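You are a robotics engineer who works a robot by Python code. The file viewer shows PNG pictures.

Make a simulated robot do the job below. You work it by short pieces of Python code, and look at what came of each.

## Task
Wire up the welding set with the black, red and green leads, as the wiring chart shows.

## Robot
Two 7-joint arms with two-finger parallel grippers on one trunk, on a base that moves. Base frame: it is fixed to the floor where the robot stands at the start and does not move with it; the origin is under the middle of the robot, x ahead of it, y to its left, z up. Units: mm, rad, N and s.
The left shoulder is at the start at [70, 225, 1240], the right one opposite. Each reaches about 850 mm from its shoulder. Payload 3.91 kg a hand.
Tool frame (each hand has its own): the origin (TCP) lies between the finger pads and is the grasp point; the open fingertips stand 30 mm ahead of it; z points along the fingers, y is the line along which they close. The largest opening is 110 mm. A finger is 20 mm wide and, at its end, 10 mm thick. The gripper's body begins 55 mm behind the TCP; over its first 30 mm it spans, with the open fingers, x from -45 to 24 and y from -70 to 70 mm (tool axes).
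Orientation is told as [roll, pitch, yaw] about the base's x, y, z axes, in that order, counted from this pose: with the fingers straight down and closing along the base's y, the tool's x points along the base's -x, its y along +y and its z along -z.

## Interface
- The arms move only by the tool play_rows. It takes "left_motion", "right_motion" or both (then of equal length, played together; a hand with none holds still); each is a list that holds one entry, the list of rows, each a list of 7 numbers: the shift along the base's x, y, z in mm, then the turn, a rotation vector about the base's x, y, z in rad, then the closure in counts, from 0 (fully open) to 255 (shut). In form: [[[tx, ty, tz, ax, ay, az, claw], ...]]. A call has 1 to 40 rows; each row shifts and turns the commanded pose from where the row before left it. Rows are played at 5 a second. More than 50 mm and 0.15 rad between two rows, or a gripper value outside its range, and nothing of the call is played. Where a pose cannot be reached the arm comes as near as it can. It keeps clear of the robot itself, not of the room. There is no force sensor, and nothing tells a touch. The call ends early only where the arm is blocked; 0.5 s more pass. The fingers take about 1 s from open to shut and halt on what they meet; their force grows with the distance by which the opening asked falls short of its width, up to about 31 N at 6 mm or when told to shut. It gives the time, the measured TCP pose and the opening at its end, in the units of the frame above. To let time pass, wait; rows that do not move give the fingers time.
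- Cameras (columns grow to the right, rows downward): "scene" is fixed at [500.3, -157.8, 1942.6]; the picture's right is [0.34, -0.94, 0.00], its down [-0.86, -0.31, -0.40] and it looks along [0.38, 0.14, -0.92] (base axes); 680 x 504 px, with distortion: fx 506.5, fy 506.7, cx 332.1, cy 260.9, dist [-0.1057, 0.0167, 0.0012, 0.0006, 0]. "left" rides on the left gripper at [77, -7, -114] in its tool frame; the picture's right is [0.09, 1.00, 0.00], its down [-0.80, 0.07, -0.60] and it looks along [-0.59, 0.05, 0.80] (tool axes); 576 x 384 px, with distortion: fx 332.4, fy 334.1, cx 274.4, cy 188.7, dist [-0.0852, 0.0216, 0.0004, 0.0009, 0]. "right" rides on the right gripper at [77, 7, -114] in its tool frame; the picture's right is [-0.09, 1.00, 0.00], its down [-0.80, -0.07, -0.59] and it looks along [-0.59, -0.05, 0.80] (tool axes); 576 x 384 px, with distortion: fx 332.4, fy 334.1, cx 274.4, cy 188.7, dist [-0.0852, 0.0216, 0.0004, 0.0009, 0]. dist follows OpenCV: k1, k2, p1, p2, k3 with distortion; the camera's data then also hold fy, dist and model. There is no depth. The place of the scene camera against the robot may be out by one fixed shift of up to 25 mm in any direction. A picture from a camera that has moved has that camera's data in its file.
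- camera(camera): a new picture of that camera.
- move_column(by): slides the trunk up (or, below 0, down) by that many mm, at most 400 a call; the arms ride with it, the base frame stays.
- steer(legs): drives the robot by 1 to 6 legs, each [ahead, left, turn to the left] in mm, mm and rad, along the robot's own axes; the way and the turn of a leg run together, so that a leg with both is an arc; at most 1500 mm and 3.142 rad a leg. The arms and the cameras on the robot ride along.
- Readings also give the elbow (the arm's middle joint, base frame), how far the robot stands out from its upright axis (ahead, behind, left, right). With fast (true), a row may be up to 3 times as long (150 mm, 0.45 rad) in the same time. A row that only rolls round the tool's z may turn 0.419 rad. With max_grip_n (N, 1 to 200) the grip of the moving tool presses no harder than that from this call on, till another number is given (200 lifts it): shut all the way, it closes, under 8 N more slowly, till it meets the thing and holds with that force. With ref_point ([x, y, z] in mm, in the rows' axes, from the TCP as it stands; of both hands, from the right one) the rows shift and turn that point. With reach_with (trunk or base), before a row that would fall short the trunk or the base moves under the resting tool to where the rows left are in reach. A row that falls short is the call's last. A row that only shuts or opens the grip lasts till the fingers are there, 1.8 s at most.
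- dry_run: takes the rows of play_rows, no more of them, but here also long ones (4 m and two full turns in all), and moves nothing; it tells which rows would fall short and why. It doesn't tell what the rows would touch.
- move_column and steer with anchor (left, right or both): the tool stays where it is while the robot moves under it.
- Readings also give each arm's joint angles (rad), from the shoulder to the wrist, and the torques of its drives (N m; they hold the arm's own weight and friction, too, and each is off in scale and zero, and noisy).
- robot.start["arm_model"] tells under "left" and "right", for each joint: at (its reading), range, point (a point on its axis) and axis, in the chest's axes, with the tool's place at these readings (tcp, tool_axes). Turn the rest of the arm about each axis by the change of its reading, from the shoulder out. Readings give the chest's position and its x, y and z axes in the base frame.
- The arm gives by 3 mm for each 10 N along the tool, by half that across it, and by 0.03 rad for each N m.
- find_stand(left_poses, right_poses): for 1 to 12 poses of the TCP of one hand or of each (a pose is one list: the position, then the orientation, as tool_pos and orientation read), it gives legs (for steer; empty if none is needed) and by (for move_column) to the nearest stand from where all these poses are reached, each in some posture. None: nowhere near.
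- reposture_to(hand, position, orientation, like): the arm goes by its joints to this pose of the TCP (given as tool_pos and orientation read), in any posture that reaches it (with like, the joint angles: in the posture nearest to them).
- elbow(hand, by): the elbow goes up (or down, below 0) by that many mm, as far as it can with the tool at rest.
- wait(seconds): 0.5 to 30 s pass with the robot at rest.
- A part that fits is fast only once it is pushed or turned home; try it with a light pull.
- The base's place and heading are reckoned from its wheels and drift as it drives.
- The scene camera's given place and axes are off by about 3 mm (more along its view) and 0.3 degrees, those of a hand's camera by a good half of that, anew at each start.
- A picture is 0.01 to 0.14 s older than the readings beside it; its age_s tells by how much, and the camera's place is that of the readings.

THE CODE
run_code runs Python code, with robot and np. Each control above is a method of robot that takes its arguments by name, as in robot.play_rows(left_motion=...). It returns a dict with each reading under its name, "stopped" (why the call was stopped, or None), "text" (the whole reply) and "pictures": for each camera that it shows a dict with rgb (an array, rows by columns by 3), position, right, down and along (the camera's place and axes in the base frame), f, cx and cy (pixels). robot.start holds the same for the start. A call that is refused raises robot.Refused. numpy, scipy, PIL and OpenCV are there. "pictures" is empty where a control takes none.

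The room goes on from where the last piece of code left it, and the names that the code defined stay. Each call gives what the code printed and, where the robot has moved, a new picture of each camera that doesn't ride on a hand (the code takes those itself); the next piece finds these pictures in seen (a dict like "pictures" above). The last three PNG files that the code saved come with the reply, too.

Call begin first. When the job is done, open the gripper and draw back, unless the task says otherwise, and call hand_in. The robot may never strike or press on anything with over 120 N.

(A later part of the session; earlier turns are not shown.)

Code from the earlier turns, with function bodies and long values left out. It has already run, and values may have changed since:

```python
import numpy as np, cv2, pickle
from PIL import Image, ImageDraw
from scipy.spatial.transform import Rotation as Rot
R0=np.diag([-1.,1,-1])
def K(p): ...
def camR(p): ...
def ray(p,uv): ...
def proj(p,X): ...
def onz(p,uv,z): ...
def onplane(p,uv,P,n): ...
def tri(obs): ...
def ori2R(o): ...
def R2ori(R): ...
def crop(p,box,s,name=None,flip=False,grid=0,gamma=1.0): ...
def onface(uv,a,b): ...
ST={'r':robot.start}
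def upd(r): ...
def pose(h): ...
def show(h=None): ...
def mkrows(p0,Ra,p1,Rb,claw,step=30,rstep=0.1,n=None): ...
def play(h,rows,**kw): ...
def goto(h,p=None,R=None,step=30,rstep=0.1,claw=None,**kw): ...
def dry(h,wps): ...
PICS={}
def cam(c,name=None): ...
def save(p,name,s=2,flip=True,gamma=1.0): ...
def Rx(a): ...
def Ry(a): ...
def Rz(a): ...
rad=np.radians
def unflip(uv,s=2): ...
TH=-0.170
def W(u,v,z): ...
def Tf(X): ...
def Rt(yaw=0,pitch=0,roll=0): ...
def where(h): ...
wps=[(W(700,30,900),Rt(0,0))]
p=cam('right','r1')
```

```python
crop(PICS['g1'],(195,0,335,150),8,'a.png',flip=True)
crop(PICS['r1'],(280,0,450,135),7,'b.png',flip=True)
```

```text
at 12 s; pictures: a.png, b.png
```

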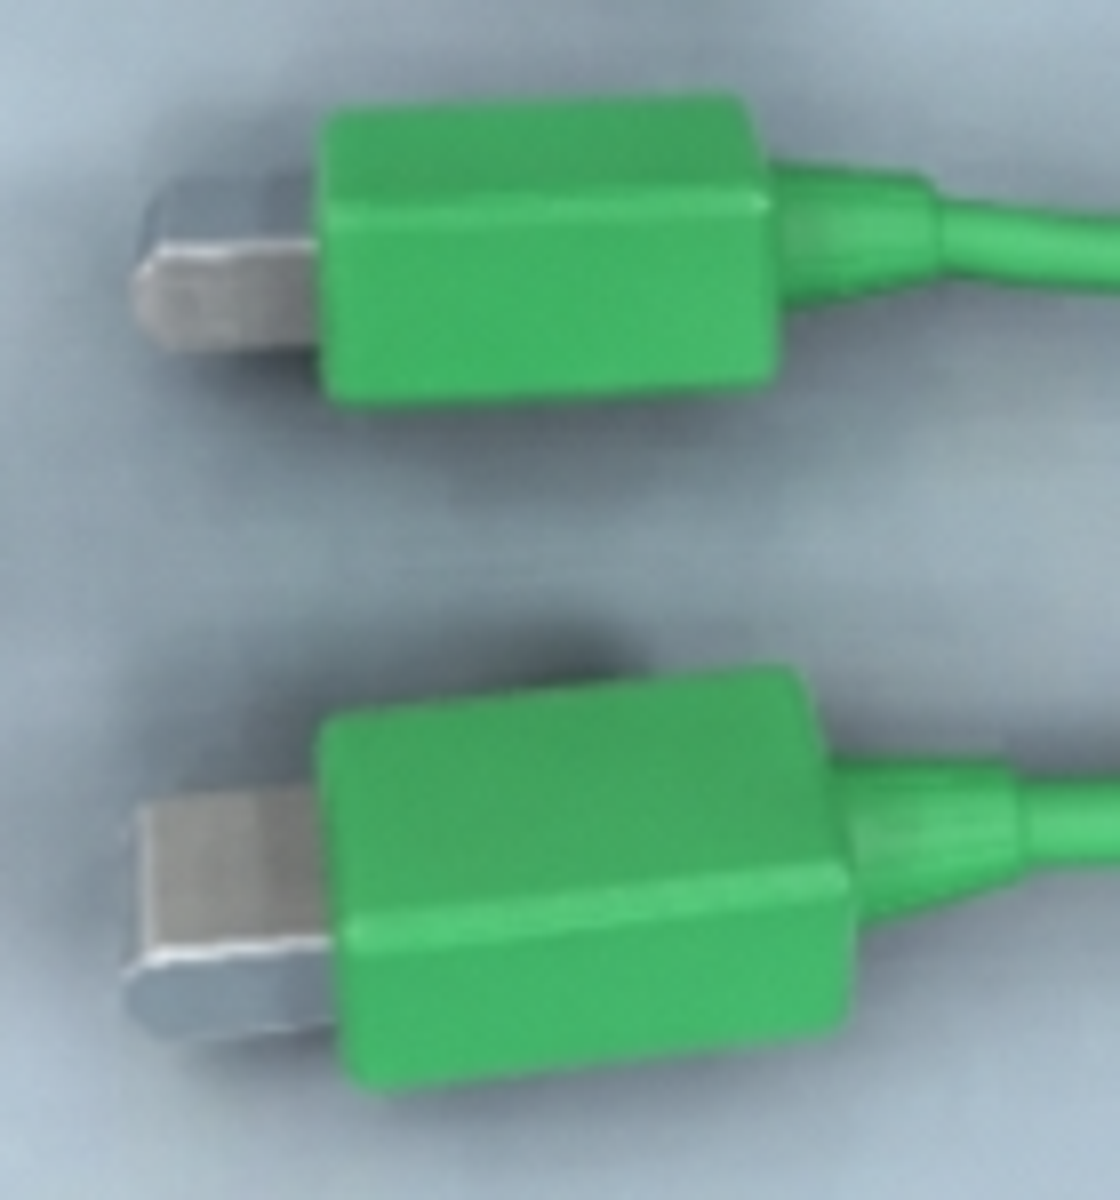

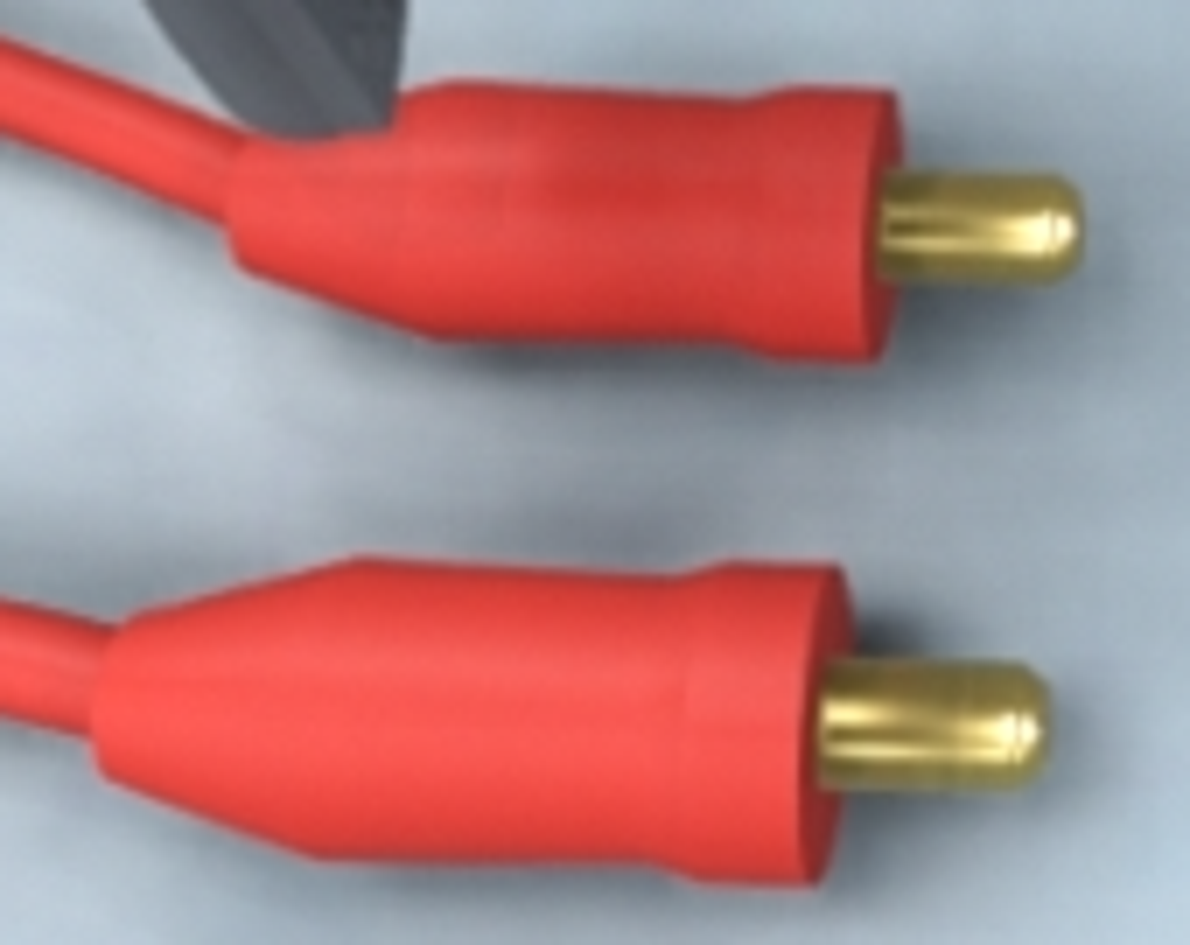

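```python
wps=[(W(820,90,920),Rt(0,30)),(W(920,90,885),Rt(0,50))]
t=dry('right',wps);print(t)
if 'short' not in t:
    for p_,R_ in wps: goto('right',p_,R_)
    p=cam('right','ps1'); save(p,'a.png'); show()
```

```text
every row is in reach
left [722.1, 214.9, 1168.6] [-0.001, 0.002, -0.17] gap 110.0 q [-0.218, 2.569, 0.658, 1.813, -1.477, 0.984, 2.33] elbow [469.2, 385.1, 1398.3]
right [921.8, -65.2, 883.3] [-0.006, -0.872, -0.17] gap 110.0 q [1.637, 0.155, -1.918, 1.351, -0.906, -0.675, 2.679] elbow [590.2, -273.1, 1163.3]
t 15.4 base [264.1, 35.6, -0.166] chest [271.9, 37.1, 1150.1] out [693.0, 265.0, 458.0, 326.0]
at 15 s; pictures: scene, a.png
```

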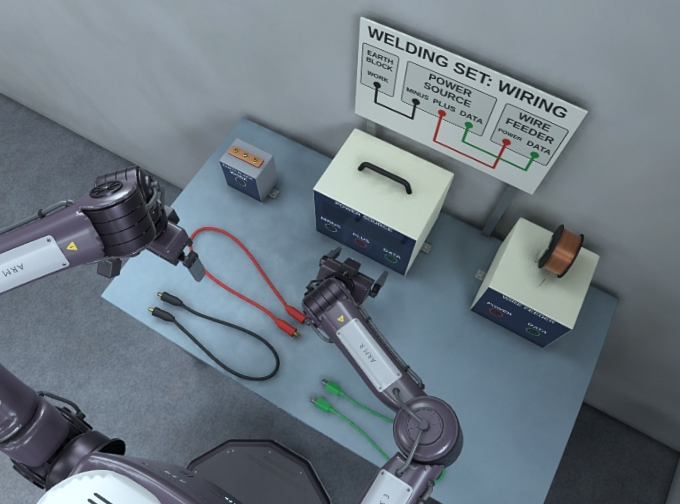

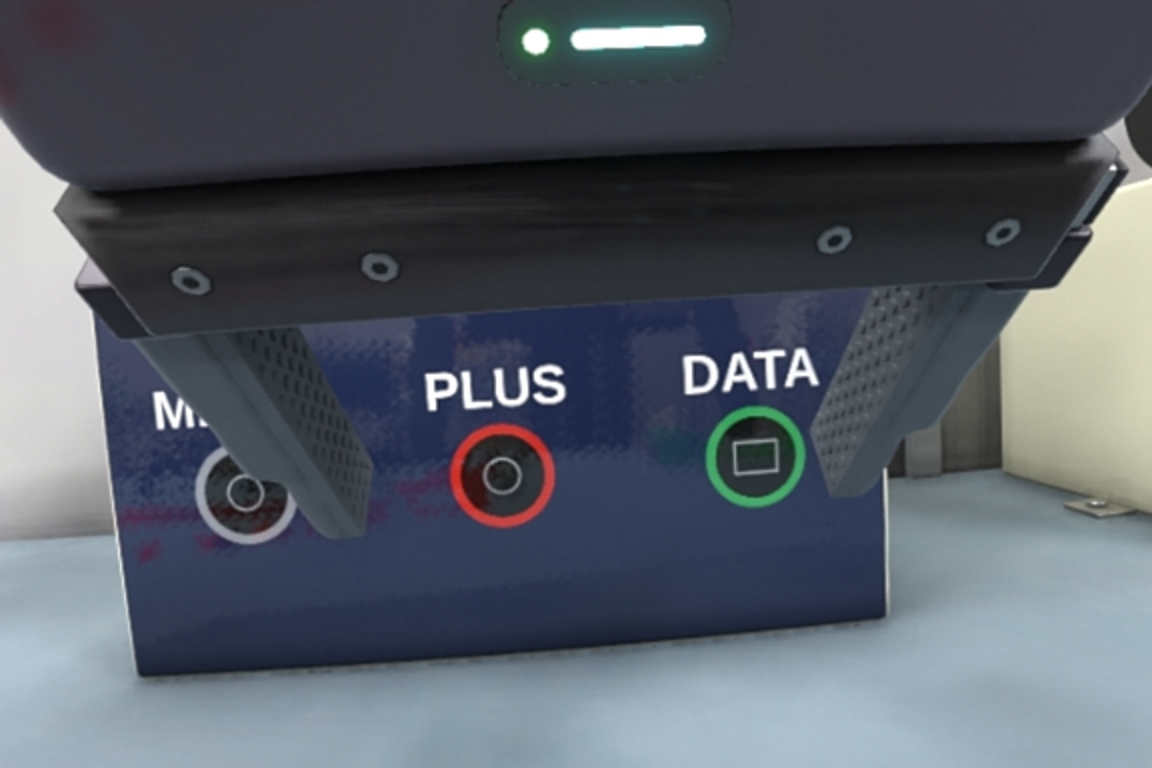

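```python
goto('right',W(955,52,870),Rt(0,50)); p=cam('right','ps2'); save(p,'a.png')
crop(p,(200,90,350,220),8,'b.png',flip=True,gamma=0.6)
goto('right',W(955,132,870),Rt(0,50)); p=cam('right','ps3')
crop(p,(200,90,350,220),8,'c.png',flip=True,gamma=0.6)
show('right')
```

```text
right [963.7, -29.5, 871.7] [-0.004, -0.88, -0.171] gap 110.0 q [1.532, -0.028, -1.923, 1.028, -0.791, -0.628, 2.543] elbow [595.8, -219.5, 1147.1]
t 19.2 base [264.1, 35.6, -0.166] chest [272.2, 38.0, 1167.6] out [728.0, 265.0, 469.0, 284.0]
at 19 s; pictures: scene, a.png, b.png, c.png
```

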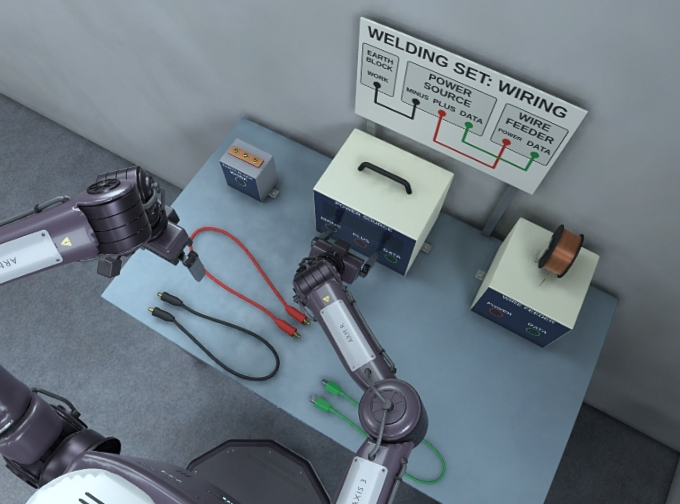

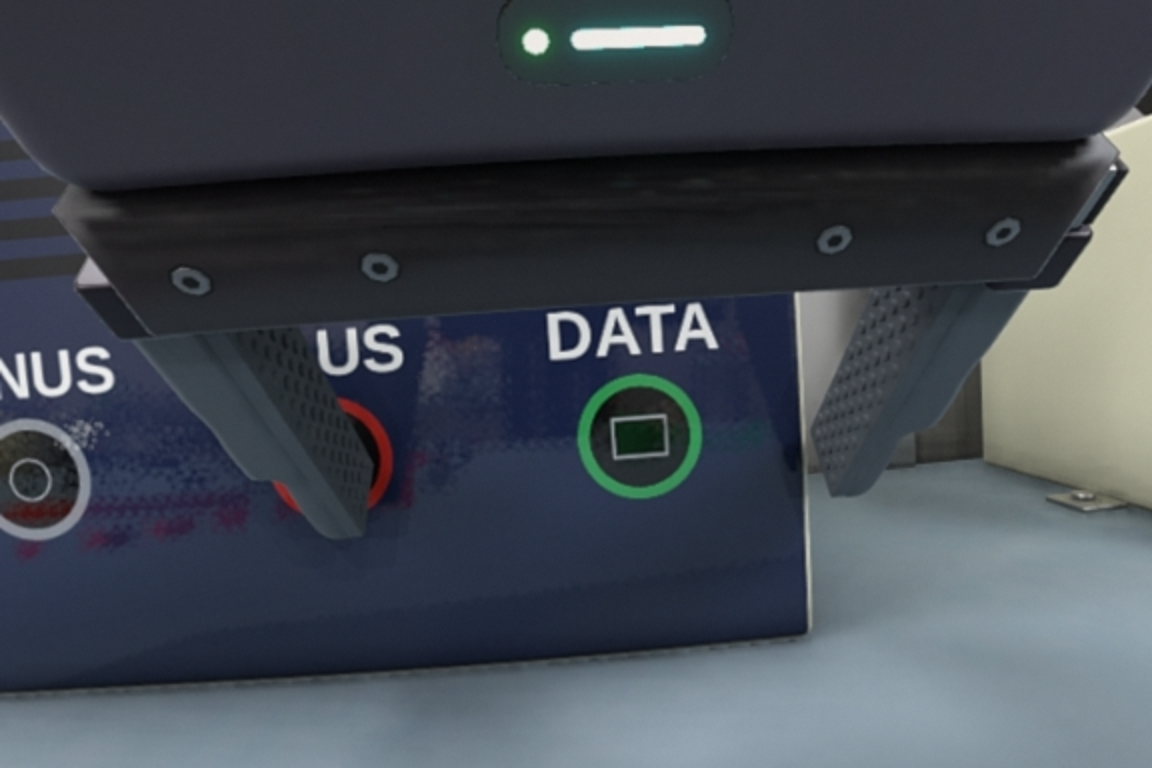

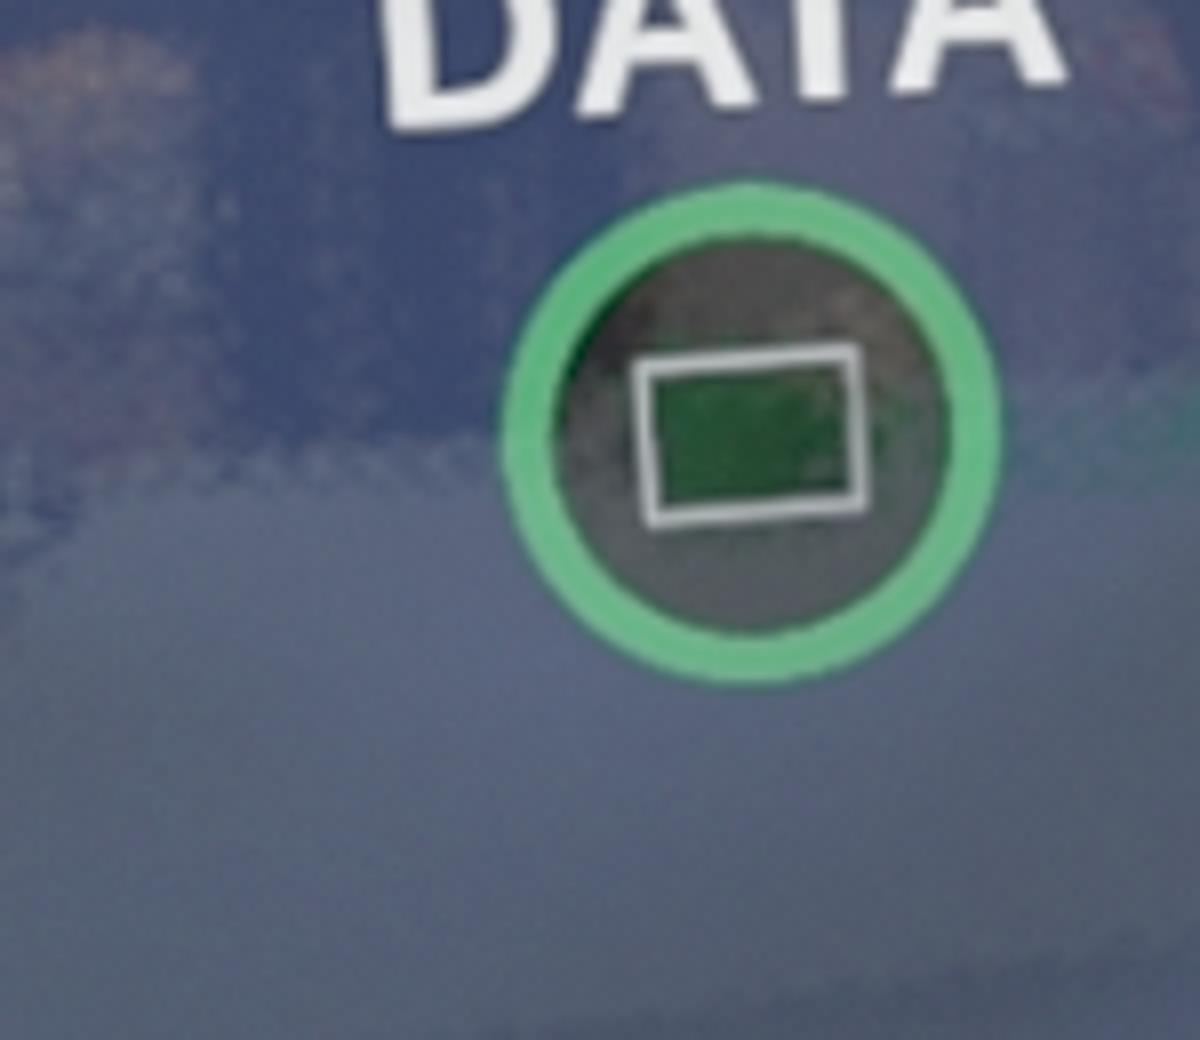

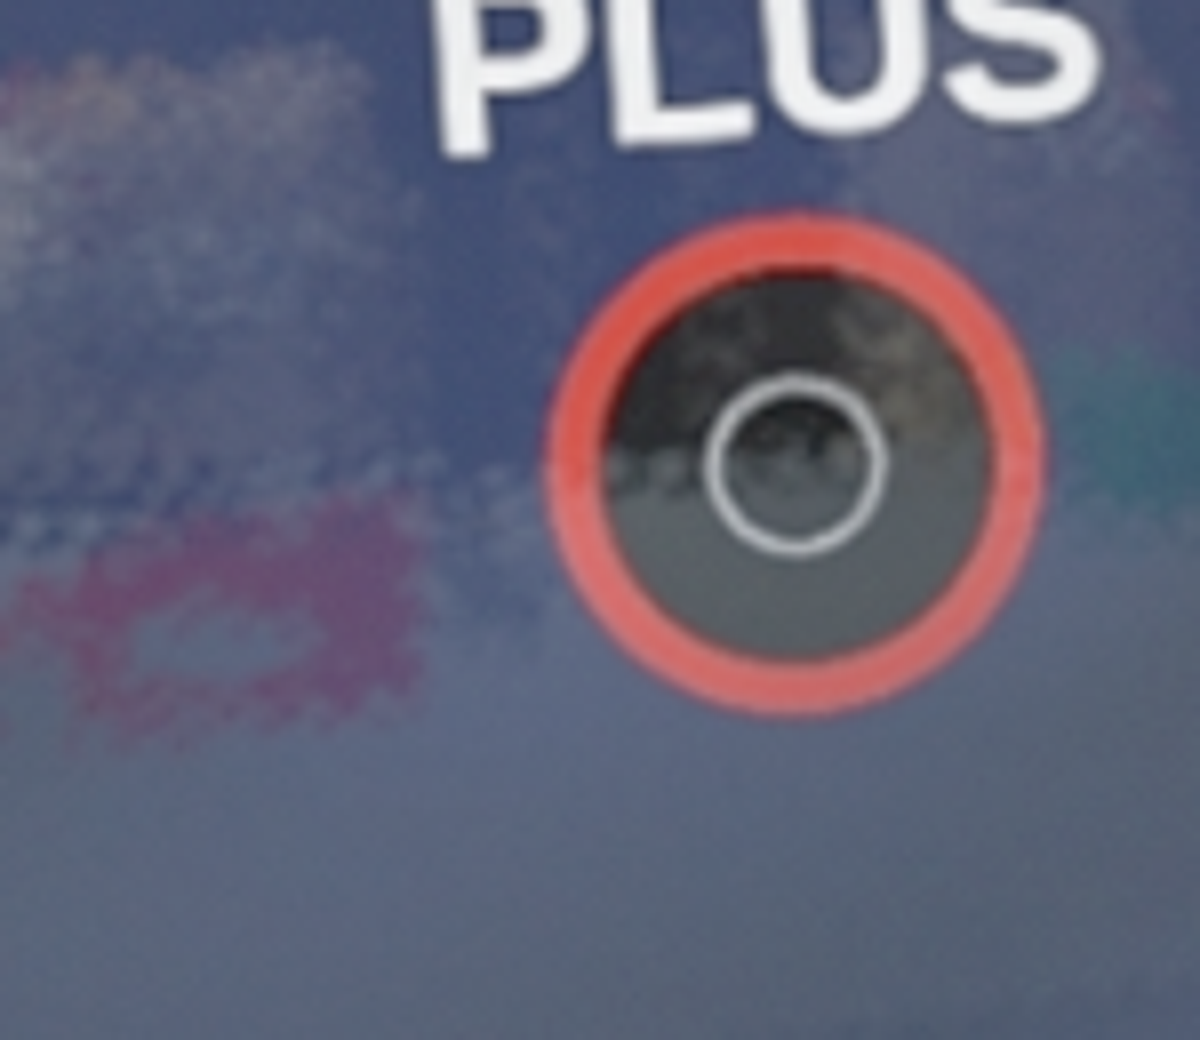

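```python
goto('right',W(880,40,930),Rt(0,45))
lib3=r'''
AM=robot.start['arm_model']
def rotm(a,t):
    Kx=np.array([[0,-a[2],a[1]],[a[2],0,-a[0]],[-a[1],a[0],0]]); return np.eye(3)+np.sin(t)*Kx+(1-np.cos(t))*Kx@Kx
_M={h:(np.array(AM[h]['at']),np.array(AM[h]['point']),np.array([np.array(a)/np.linalg.norm(a) for a in AM[h]['axis']]),np.array(AM[h]['tcp']),np.array(AM[h]['tool_axes']).T,np.array(AM[h]['range'])) for h in AM}
def fk(h,q,full=False):
    at,P,A,tcp,TR,rng=_M[h]; R=np.eye(3);t=np.zeros(3);pts=[];axs=[]
    for i in range(7):
        pts.append(R@P[i]+t);axs.append(R@A[i])
        Ri=rotm(A[i],q[i]-at[i]); t=R@(P[i]-Ri@P[i])+t; R=R@Ri
    if full: return R@tcp+t,R@TR,np.array(pts),np.array(axs)
    return R@tcp+t,R@TR
def chest():
    r=ST['r']; return np.array(r['chest position']),np.array(r['chest axes']).T
def ik(h,p,R,q0,C=None,it=60,center=0.05):
    c,Rc=C if C is not None else chest()
    pl=Rc.T@(p-c);Rl=Rc.T@R; rng=_M[h][5]; q=np.array(q0,float); mid=rng.mean(1);half=(rng[:,1]-rng[:,0])/2
    for k in range(it):
        t,Rr,pts,axs=fk(h,q,True)
        e=np.r_[(pl-t)/300,Rot.from_matrix(Rl@Rr.T).as_rotvec()]
        J=np.vstack([np.cross(axs,t-pts).T/300,axs.T])
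        marg=half-np.abs(q-mid); g=-np.sign(q-mid)*np.exp(-marg/0.2)
        Jp=J.T@np.linalg.inv(J@J.T+1e-4*np.eye(6))
        dq=Jp@e+(np.eye(7)-Jp@J)@g*(center*4 if k<it-8 else 0)
        m=np.abs(dq).max()
        if m>0.3: dq*=0.3/m
        q=np.clip(q+dq,rng[:,0],rng[:,1])
    t,Rr,pts,axs=fk(h,q,True)
    err=np.linalg.norm(pl-t)+300*np.linalg.norm(Rot.from_matrix(Rl@Rr.T).as_rotvec())
    return q,err,(half-np.abs(q-mid)).min(),Rc@pts[3]+c
FL=np.diag([-1.,-1,1])
def Rf(yaw=0,pitch=0,roll=0): return Rt(yaw,pitch,roll)@FL
def qof(h): return np.array(ST['r'][h+'_joint angles'])
'''
open('lib3.py','w').write(lib3); exec(lib3)
for h in ['left','right']:
    t,R=fk(h,qof(h)); c,Rc=chest(); print(Rc@t+c-pose(h)[0],Rot.from_matrix(Rc@R@pose(h)[1].T).as_rotvec())
import time
t0=time.time()
tg={'blk':((650,450,830),95),'red':((770,190,830),-92),'grn':((660,10,830),90),'WORK':((965,480,870),0),'MINUS':((965,213,870),0),'PLUS':((965,132,870),0),'DATA':((965,52,870),0),'POWER':((965,-220,870),0),'DATA2':((965,-313,870),0)}
for h in ['left','right']:
    q0=qof(h).copy(); q0[6]-=np.pi
    for n,(P,yaw) in tg.items():
        q,err,m,el=ik(h,W(*P),Rf(yaw,45),q0)
        print(h,n,q.round(2),round(err,1),round(m,2),Tf(el).round())
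print(time.time()-t0)
```

```text
[-4.443  0.705  1.452] [-0.    -0.003  0.002]
[-3.12   0.368  1.369] [-0.    -0.001  0.001]
left blk [-1.15  2.57  0.6   1.9  -1.47 -0.1   1.39] 66.0 0.0 [ 569.  461. 1247.]
left red [-1.15  2.57  0.45  1.62  0.15  0.61 -1.82] 49.6 0.0 [ 569.  463. 1245.]
left grn [-1.15  2.57  1.06  1.6  -1.47  0.41  1.91] 658.9 0.0 [ 570.  456. 1254.]
left WORK [-1.15  2.46  0.36  1.28 -0.11 -0.01 -0.75] 13.6 0.0 [ 552.  491. 1236.]
left MINUS [-1.15  2.57  0.84  1.44 -0.58 -0.37 -0.51] 229.5 0.0 [ 570.  458. 1250.]
left PLUS [-1.15  2.57  0.96  1.44 -0.72 -0.45 -0.4 ] 351.3 0.0 [ 570.  457. 1252.]
left DATA [-1.15  2.57  1.06  1.43 -0.85 -0.52 -0.26] 479.2 0.0 [ 570.  456. 1254.]
left POWER [-1.15  2.57  1.21  1.46 -1.36 -0.64  0.55] 978.4 0.0 [ 569.  455. 1257.]
left DATA2 [-1.15  2.57  1.19  1.48 -1.47 -0.61  0.95] 1177.0 0.0 [ 569.  455. 1257.]
right blk [ 1.26 -0.4  -1.71  0.9  -0.66  0.08 -1.96] 11.7 0.0 [ 583.   -7. 1073.]
right red [ 1.13 -0.4  -0.71  0.13 -0.41 -1.96 -0.33] 271.4 0.0 [ 579.  -14. 1055.]
right grn [ 1.45  1.02 -1.91  2.02 -0.56  0.23 -2.19] 0.0 0.5 [ 499. -389. 1130.]
right WORK [ 1.22 -0.4  -1.07  0.03 -0.   -1.08 -1.9 ] 622.1 0.0 [ 584.   -9. 1074.]
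right MINUS [ 1.22 -0.28 -1.22  0.59 -0.53 -0.93 -1.48] 0.0 0.12 [ 596.  -43. 1065.]
right PLUS [ 1.43 -0.02 -1.66  0.89 -0.85 -0.65 -0.86] 0.0 0.38 [ 624. -115. 1113.]
right DATA [ 1.49  0.22 -1.76  1.14 -0.82 -0.59 -0.8 ] 0.0 0.62 [ 624. -189. 1130.]
right POWER [ 1.52  0.86 -1.82  1.36 -0.57 -0.34 -1.17] 0.0 0.75 [ 538. -358. 1141.]
right DATA2 [ 1.51  0.97 -1.82  1.25 -0.52 -0.16 -1.32] 0.0 0.74 [ 513. -380. 1141.]
0.8883042335510254
at 21 s; pictures: scene
```

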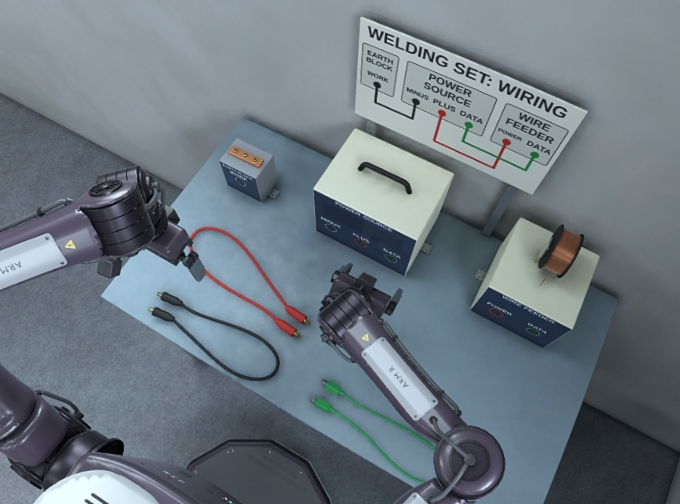

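```python
rs=np.random.RandomState(0)
def ikall(h,p,R,n=25,C=None):
    rng=_M[h][5];out=[]
    for i in range(n):
        q,err,m,el=ik(h,p,R,rng[:,0]+rs.rand(7)*(rng[:,1]-rng[:,0]),C,it=50)
        if err<1 and not any(np.abs(q-o[0]).max()<0.5 for o in out): out.append((q,m,Tf(el)))
    return sorted(out,key=lambda o:-o[1])
for n in ['blk','red','WORK','MINUS','PLUS']:
    P,yaw=tg[n]
    for o in ikall('left',W(*P),Rf(yaw,45),20): print(n,o[0].round(2),round(o[1],2),o[2].round())
```

```text
red [ 1.6   0.82 -2.05  1.59 -0.52  0.56 -2.23] 0.51 [ 545.  514. 1154.]
red [ 1.1   0.82 -1.3   1.5  -1.04  0.36 -2.55] 0.43 [ 524.  514. 1064.]
WORK [ 1.49  0.97 -1.79  1.24 -0.53 -0.16 -1.34] 0.78 [ 511.  544. 1138.]
WORK [ 0.71  0.74 -0.39  1.19 -0.81 -0.6  -2.06] 0.66 [490. 503. 998.]
WORK [ 0.69 -0.09  0.62  1.28  0.04 -1.15  2.48] 0.31 [531. 292. 936.]
WORK [ 1.67 -0.2   2.07  1.2   0.75 -0.42  0.57] 0.2 [ 624.  265. 1177.]
WORK [-1.14  2.53  0.25  1.28 -0.04 -0.   -0.66] 0.01 [ 561.  476. 1243.]
MINUS [ 0.75  0.35 -0.64  1.35 -0.53 -1.05 -1.99] 0.75 [535. 398. 960.]
MINUS [ 1.7   0.41 -2.1   1.33 -0.65 -0.41 -0.68] 0.46 [ 608.  411. 1184.]
MINUS [ 0.53 -0.29 -0.06  1.34  0.58 -1.02  2.62] 0.12 [490. 221. 920.]
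PLUS [ 1.41  0.3  -1.62  1.18 -0.81 -0.66 -0.94] 0.65 [ 616.  376. 1110.]
PLUS [ 0.9   0.24 -0.87  1.24 -0.52 -1.07 -1.81] 0.64 [566. 364. 983.]
PLUS [ 0.73  0.13 -0.67  1.28 -0.17 -1.15 -2.31] 0.53 [539. 334. 945.]
PLUS [ 0.58 -0.31 -0.27  1.22  0.66 -0.99  2.78] 0.09 [500. 211. 930.]
at 21 s; pictures: none, as the robot has not moved
```

```python
qseed={'left':np.array([1.5,0.8,-1.8,1.4,-0.6,-0.2,-1.2]),'right':np.array([1.5,0.8,-1.8,1.4,-0.6,-0.2,-1.2])}
def Cst(u,v,z): return W(u+5,v,z),Rz(TH)
def test(h,C,names,pitch=45):
    out=[]
    for n in names:
        P,yaw=tg[n]; q,err,m,el=ik(h,W(*P),Rf(yaw,pitch),qseed[h],C,it=40)
        out.append((n,round(float(m),2) if err<1 else -round(float(err))))
    return out
for ub in (255,300):
  for vb in (300,400,480): print('blk right',ub,vb,test('right',Cst(ub,vb,1160),['blk','WORK','MINUS']))
  for vb in (-50,85,200): print('blk left',ub,vb,test('left',Cst(ub,vb,1160),['blk','WORK','MINUS']),test('left',Cst(ub,vb,1230),['blk','WORK','MINUS'],35))
  for vb in (-200,-100,0): print('red left',ub,vb,test('left',Cst(ub,vb,1160),['red','PLUS','POWER']))
  for vb in (85,250): print('red right',ub,vb,test('right',Cst(ub,vb,1160),['red','PLUS','POWER'],35))
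```

```text
blk right 255 300 [('blk', 0.72), ('WORK', -196), ('MINUS', 0.69)]
blk right 255 400 [('blk', 0.61), ('WORK', 0.28), ('MINUS', 0.79)]
blk right 255 480 [('blk', 0.53), ('WORK', 0.54), ('MINUS', 0.82)]
blk left 255 -50 [('blk', -8), ('WORK', 0.77), ('MINUS', 0.82)] [('blk', 0.1), ('WORK', 0.4), ('MINUS', 0.78)]
blk left 255 85 [('blk', 0.0), ('WORK', 0.8), ('MINUS', 0.73)] [('blk', 0.08), ('WORK', 0.77), ('MINUS', 0.69)]
blk left 255 200 [('blk', 0.04), ('WORK', 0.82), ('MINUS', 0.58)] [('blk', 0.12), ('WORK', 0.79), ('MINUS', 0.44)]
red left 255 -200 [('red', 0.17), ('PLUS', 0.81), ('POWER', 0.48)]
red left 255 -100 [('red', 0.36), ('PLUS', 0.82), ('POWER', 0.14)]
red left 255 0 [('red', 0.56), ('PLUS', 0.74), ('POWER', -1622)]
red right 255 85 [('red', -146), ('PLUS', 0.27), ('POWER', 0.67)]
red right 255 250 [('red', -12), ('PLUS', 0.54), ('POWER', 0.74)]
blk right 300 300 [('blk', 0.66), ('WORK', 0.04), ('MINUS', 0.63)]
blk right 300 400 [('blk', 0.47), ('WORK', 0.37), ('MINUS', 0.76)]
blk right 300 480 [('blk', 0.39), ('WORK', 0.55), ('MINUS', 0.81)]
blk left 300 -50 [('blk', -52), ('WORK', 0.78), ('MINUS', 0.81)] [('blk', 0.07), ('WORK', 0.74), ('MINUS', 0.78)]
blk left 300 85 [('blk', -15), ('WORK', 0.8), ('MINUS', 0.69)] [('blk', 0.06), ('WORK', 0.77), ('MINUS', 0.66)]
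blk left 300 200 [('blk', 0.05), ('WORK', 0.81), ('MINUS', 0.56)] [('blk', 0.12), ('WORK', 0.79), ('MINUS', 0.56)]
red left 300 -200 [('red', 0.12), ('PLUS', 0.8), ('POWER', 0.54)]
red left 300 -100 [('red', 0.32), ('PLUS', 0.81), ('POWER', 0.24)]
red left 300 0 [('red', 0.55), ('PLUS', 0.69), ('POWER', -172)]
red right 300 85 [('red', -240), ('PLUS', 0.39), ('POWER', 0.65)]
red right 300 250 [('red', 0.04), ('PLUS', 0.5), ('POWER', 0.74)]
at 21 s; pictures: none, as the robot has not moved
```

```python
def sweep(h,q1):
    q0=qof(h);c,Rc=chest()
    for s in np.linspace(0,1,9):
        t,R,pts,_=fk(h,q0+(q1-q0)*s,True)
        print(round(s,2),'tcp',Tf(Rc@t+c).round(),'wrist',Tf(Rc@pts[5]+c).round(),'elbow',Tf(Rc@pts[3]+c).round())
PL=W(740,470,1050);RL=Rf(0,35)
q,err,m,el=ik('left',PL,RL,qseed['left']);print(q,err,m,Tf(el)); qL=q
sweep('left',q)
```

```text
[ 2.035  1.53  -1.636  2.069 -1.386 -0.106 -1.042] 3.5263094607161595e-13 0.08001600209340065 [ 356.353  605.726 1170.511]
0.0 tcp [ 671.  334. 1170.] wrist [ 671.  334. 1360.] elbow [ 400.  463. 1404.]
0.12 tcp [ 661.  434. 1193.] wrist [ 628.  429. 1380.] elbow [ 333.  498. 1389.]
0.25 tcp [ 638.  514. 1187.] wrist [ 582.  508. 1369.] elbow [ 279.  530. 1353.]
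0.38 tcp [ 620.  563. 1156.] wrist [ 550.  562. 1332.] elbow [ 246.  557. 1304.]
0.5 tcp [ 622.  580. 1112.] wrist [ 541.  587. 1284.] elbow [ 237.  578. 1250.]
0.62 tcp [ 643.  570. 1072.] wrist [ 555.  584. 1240.] elbow [ 251.  594. 1203.]
0.75 tcp [ 675.  540. 1047.] wrist [ 582.  558. 1212.] elbow [ 281.  603. 1172.]
0.88 tcp [ 710.  502. 1041.] wrist [ 611.  516. 1202.] elbow [ 320.  607. 1160.]
1.0 tcp [ 740.  470. 1050.] wrist [ 631.  470. 1206.] elbow [ 356.  606. 1171.]
at 21 s; pictures: none, as the robot has not moved
```

```python
def repost(h,p,R,like):
    r=upd(robot.reposture_to(hand=h,position=[float(v) for v in p],orientation=[float(v) for v in R2ori(R)],like=[float(v) for v in like])); return r
PL=W(780,450,1020)
q,err,m,el=ik('left',PL,RL,qseed['left']);print(q,err,m,Tf(el))
repost('left',PL,RL,q); show('left')
goto('right',W(780,-80,980),Rt(0,40))
p,R=pose('right')
rows=[[0,0,0]+[float(v) for v in R[:,2]*(-np.pi/10)]+[0] for i in range(10)]
print(robot.dry_run(right_motion=[rows])['text']); 
rows2=[[0,0,0]+[float(v) for v in R[:,2]*(np.pi/10)]+[0] for i in range(10)]
print(robot.dry_run(right_motion=[rows2])['text']); show('right')
```

```text
[ 2.039  1.404 -1.796  1.988 -1.242 -0.167 -1.014] 3.2716133640205073e-13 0.22394679463618505 [ 390.603  599.443 1184.391]
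left [845.3, 312.4, 1017.7] [0.0, 0.607, 2.973] gap 110.0 q [1.649, 1.419, -1.395, 1.997, -1.279, -0.215, -1.033] elbow [488.4, 525.3, 1171.7]
t 26.3 base [264.1, 35.6, -0.166] chest [272.0, 36.6, 1165.6] out [651.0, 265.0, 588.0, 384.0]
goto err right [ 0.778 -3.991  0.9  ] [ 0.004 -0.007  0.003]
every row is in reach
right hand would fall short: row 2, 3, 4, 5, 6, 7, 8, 9, 10 (row 2: joint 5, 7 at its end (1 is at the shoulder); short by 2.0 mm and 0.314 rad; another posture of the arm reaches the last pose; with reach_with the robot looks for a place from which the rows are in reach)
right [756.0, -214.8, 980.9] [0.006, -0.704, -0.171] gap 110.0 q [1.827, 0.887, -1.712, 2.143, -1.29, -0.499, 2.779] elbow [458.6, -447.9, 1207.9]
t 28.0 base [264.1, 35.6, -0.166] chest [272.0, 36.5, 1156.2] out [551.0, 265.0, 587.0, 511.0]
at 28 s; pictures: scene
```

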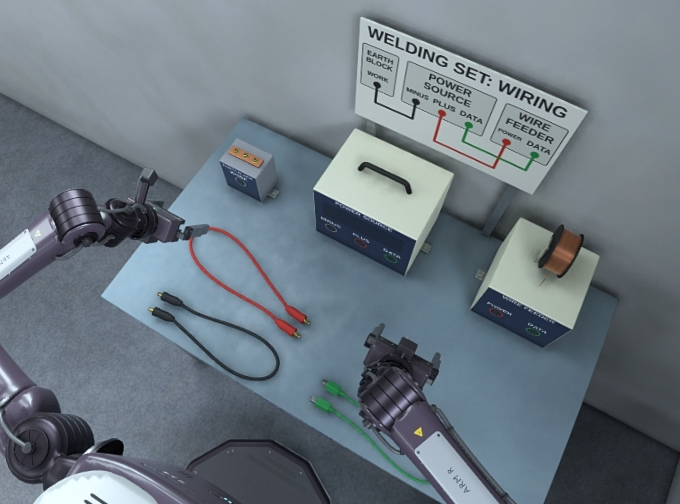

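```python
play('right',rows); show('right')
r=upd(robot.steer(legs=[[5,375,0]])); show()
print(Tf(np.r_[ST['r']['robot x, y, heading'][:2],0]))
save(cam('right'),'a.png',flip=False); save(cam('left'),'b.png',flip=False)
```

```text
right [755.8, -213.2, 982.6] [-0.006, 0.705, 2.972] gap 110.0 q [2.098, 0.822, -2.025, 2.164, -1.126, -0.421, -0.295] elbow [453.5, -432.9, 1259.7]
t 30.4 base [264.1, 35.6, -0.166] chest [271.1, 38.1, 1157.8] out [550.0, 265.0, 587.0, 506.0]
left [917.2, 687.5, 1018.4] [0.002, 0.609, 2.977] gap 110.0 q [1.663, 1.412, -1.386, 1.986, -1.299, -0.204, -1.031] elbow [558.9, 898.3, 1167.3]
right [826.6, 160.9, 982.4] [-0.011, 0.707, 2.966] gap 110.0 q [2.096, 0.824, -2.025, 2.164, -1.126, -0.421, -0.293] elbow [524.2, -61.4, 1262.6]
t 33.4 base [338.4, 411.6, -0.164] chest [342.7, 411.8, 1159.0] out [551.0, 265.0, 587.0, 505.0]
[263.886 462.918   0.   ]
at 33 s; pictures: scene, a.png, b.png
```

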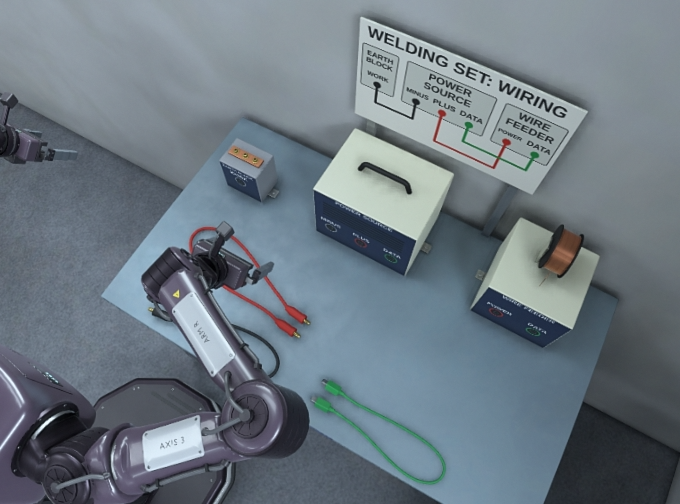

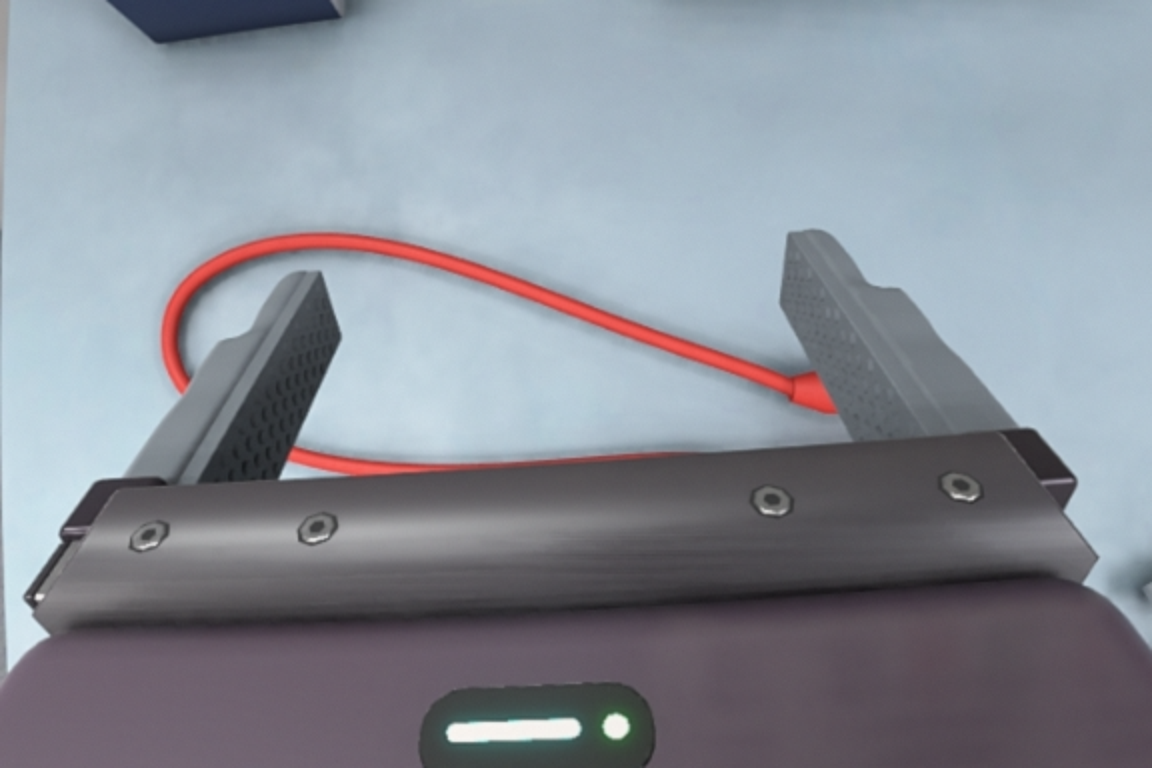

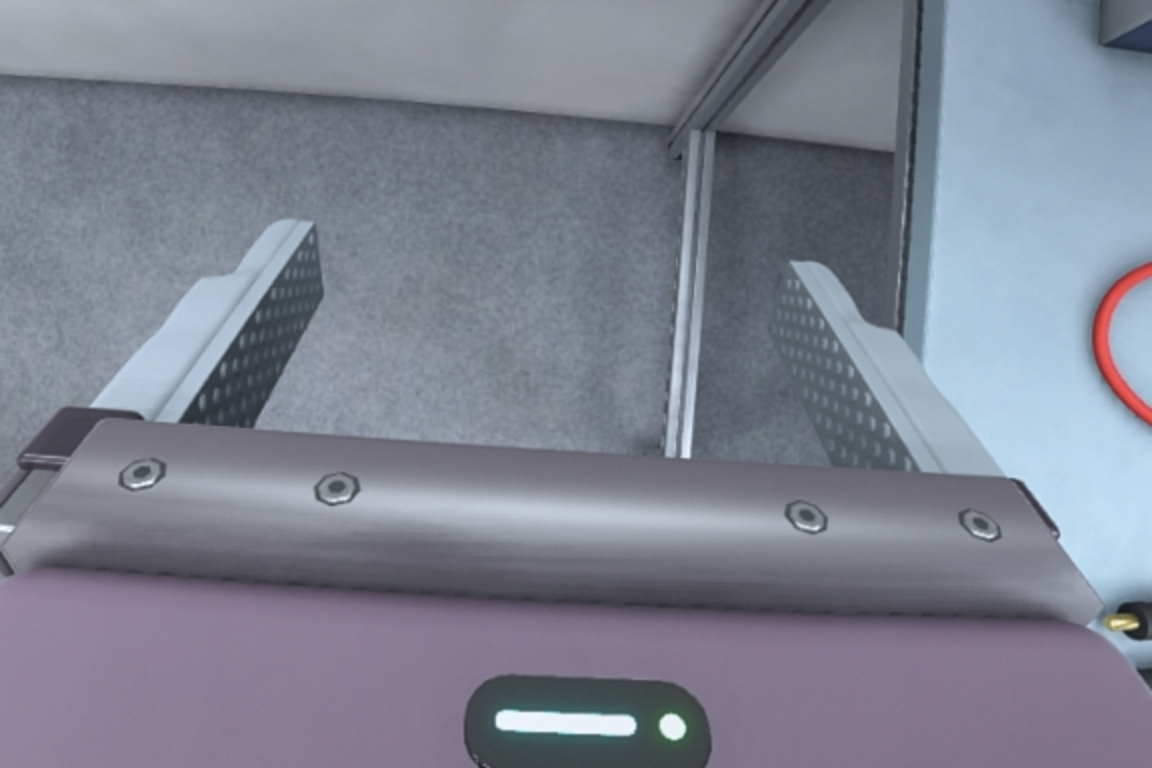

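```python
views=[((900,470,930),0,55),((935,480,895),0,60),((940,440,890),18,55),((950,480,880),0,45),((900,520,900),-5,70)]
print(dry('right',[(W(*P),Rf(y,pt)) for P,y,pt in views]))
goto('right',W(900,470,930),Rf(0,55)); print(where('right'),ST['r']['chest position'])
for i in range(3):
    upd(robot.wait(seconds=0.5)); print('wait',where('right'),ST['r']['chest position'])
for i in range(3):
    play('right',[[0,0,0,0,0,0,0]]); print('zero',where('right'),ST['r']['chest position'])
p=cam('right','w0'); save(p,'a.png',flip=False)
```

```text
every row is in reach
(array([899.518, 471.378, 927.6  ]), array([-179.971,  -54.833,    0.198])) [343.0, 412.4, 1158.6]
wait (array([899.355, 471.147, 927.5  ]), array([-179.971,  -54.833,    0.198])) [342.9, 412.3, 1158.6]
wait (array([899.273, 471.031, 927.7  ]), array([-179.82 ,  -54.947,    0.132])) [342.8, 412.3, 1158.6]
wait (array([899.191, 470.916, 927.7  ]), array([-179.82 ,  -54.947,    0.132])) [342.8, 412.3, 1158.6]
zero (array([899.191, 470.916, 927.7  ]), array([-179.82 ,  -54.947,    0.132])) [342.8, 412.3, 1158.6]
zero (array([899.175, 471.014, 927.6  ]), array([-179.82 ,  -54.947,    0.132])) [342.8, 412.3, 1158.6]
zero (array([899.175, 471.014, 927.6  ]), array([-179.82 ,  -54.947,    0.132])) [342.8, 412.3, 1158.6]
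at 38 s; pictures: scene, a.png
```

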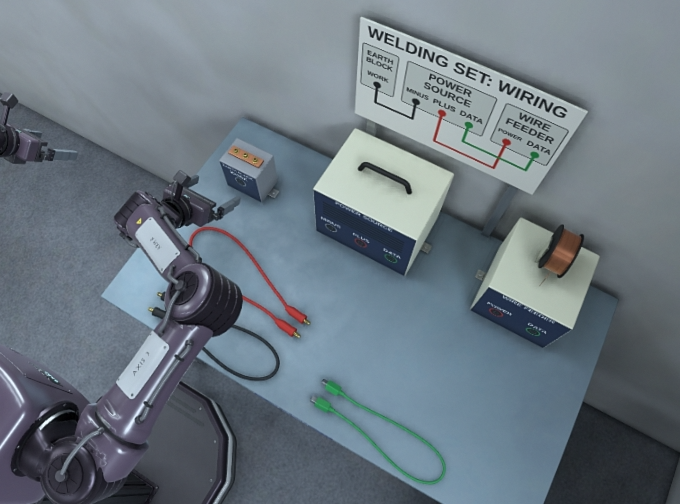

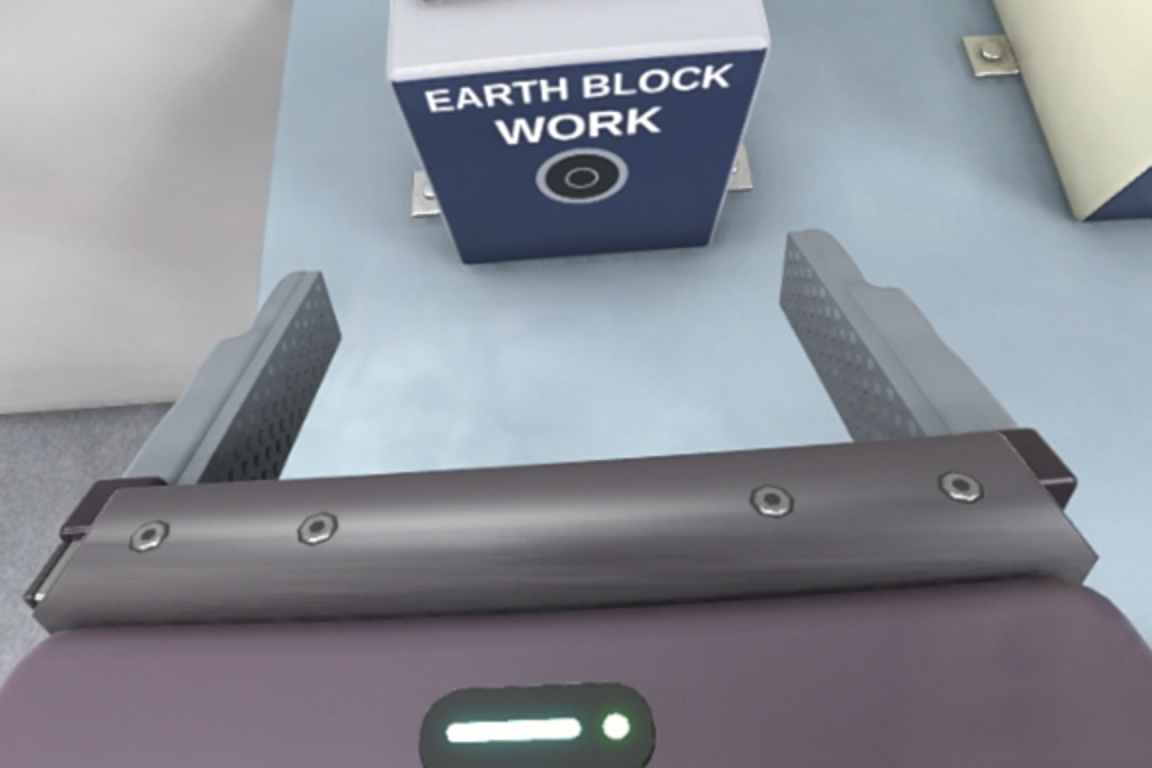

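```python
def where(h):
    p,R=pose(h); Rl=Rz(-TH)@R@FL@R0.T
    e=Rot.from_matrix(Rl).as_euler('ZXY',degrees=True)
    return Tf(p).round(1),np.array([e[0],-e[2],e[1]]).round(2)
def settle(s=0.8): upd(robot.wait(seconds=s))
for i,(P,y,pt) in enumerate(views[1:]):
    goto('right',W(*P),Rf(y,pt)); settle(); cam('right','w%d'%(i+1))
views2=[((900,330,910),0,60),((915,213,900),0,60),((945,213,882),0,48),((900,130,900),10,65),((900,240,900),-15,65)]
t=dry('right',[(W(*P),Rf(y,pt)) for P,y,pt in views2]); print(t)
if 'short' not in t:
  for i,(P,y,pt) in enumerate(views2):
    goto('right',W(*P),Rf(y,pt)); settle(); cam('right','m%d'%i)
def sheet(names,name,cols=3,box=(0,0,576,260)):
    ims=[crop(PICS[n],box,1) for n in names]; w,h=ims[0].size
    S=Image.new('RGB',(w*cols,h*((len(ims)+cols-1)//cols)))
    for i,im in enumerate(ims): S.paste(im,((i%cols)*w,(i//cols)*h))
    S.save(name)
sheet([n for n in PICS if n[0] in 'wm'],'a.png')
```

```text
every row is in reach
goto err right [-2.656  0.821  2.   ] [0.002 0.003 0.   ]
at 59 s; pictures: scene, a.png
```

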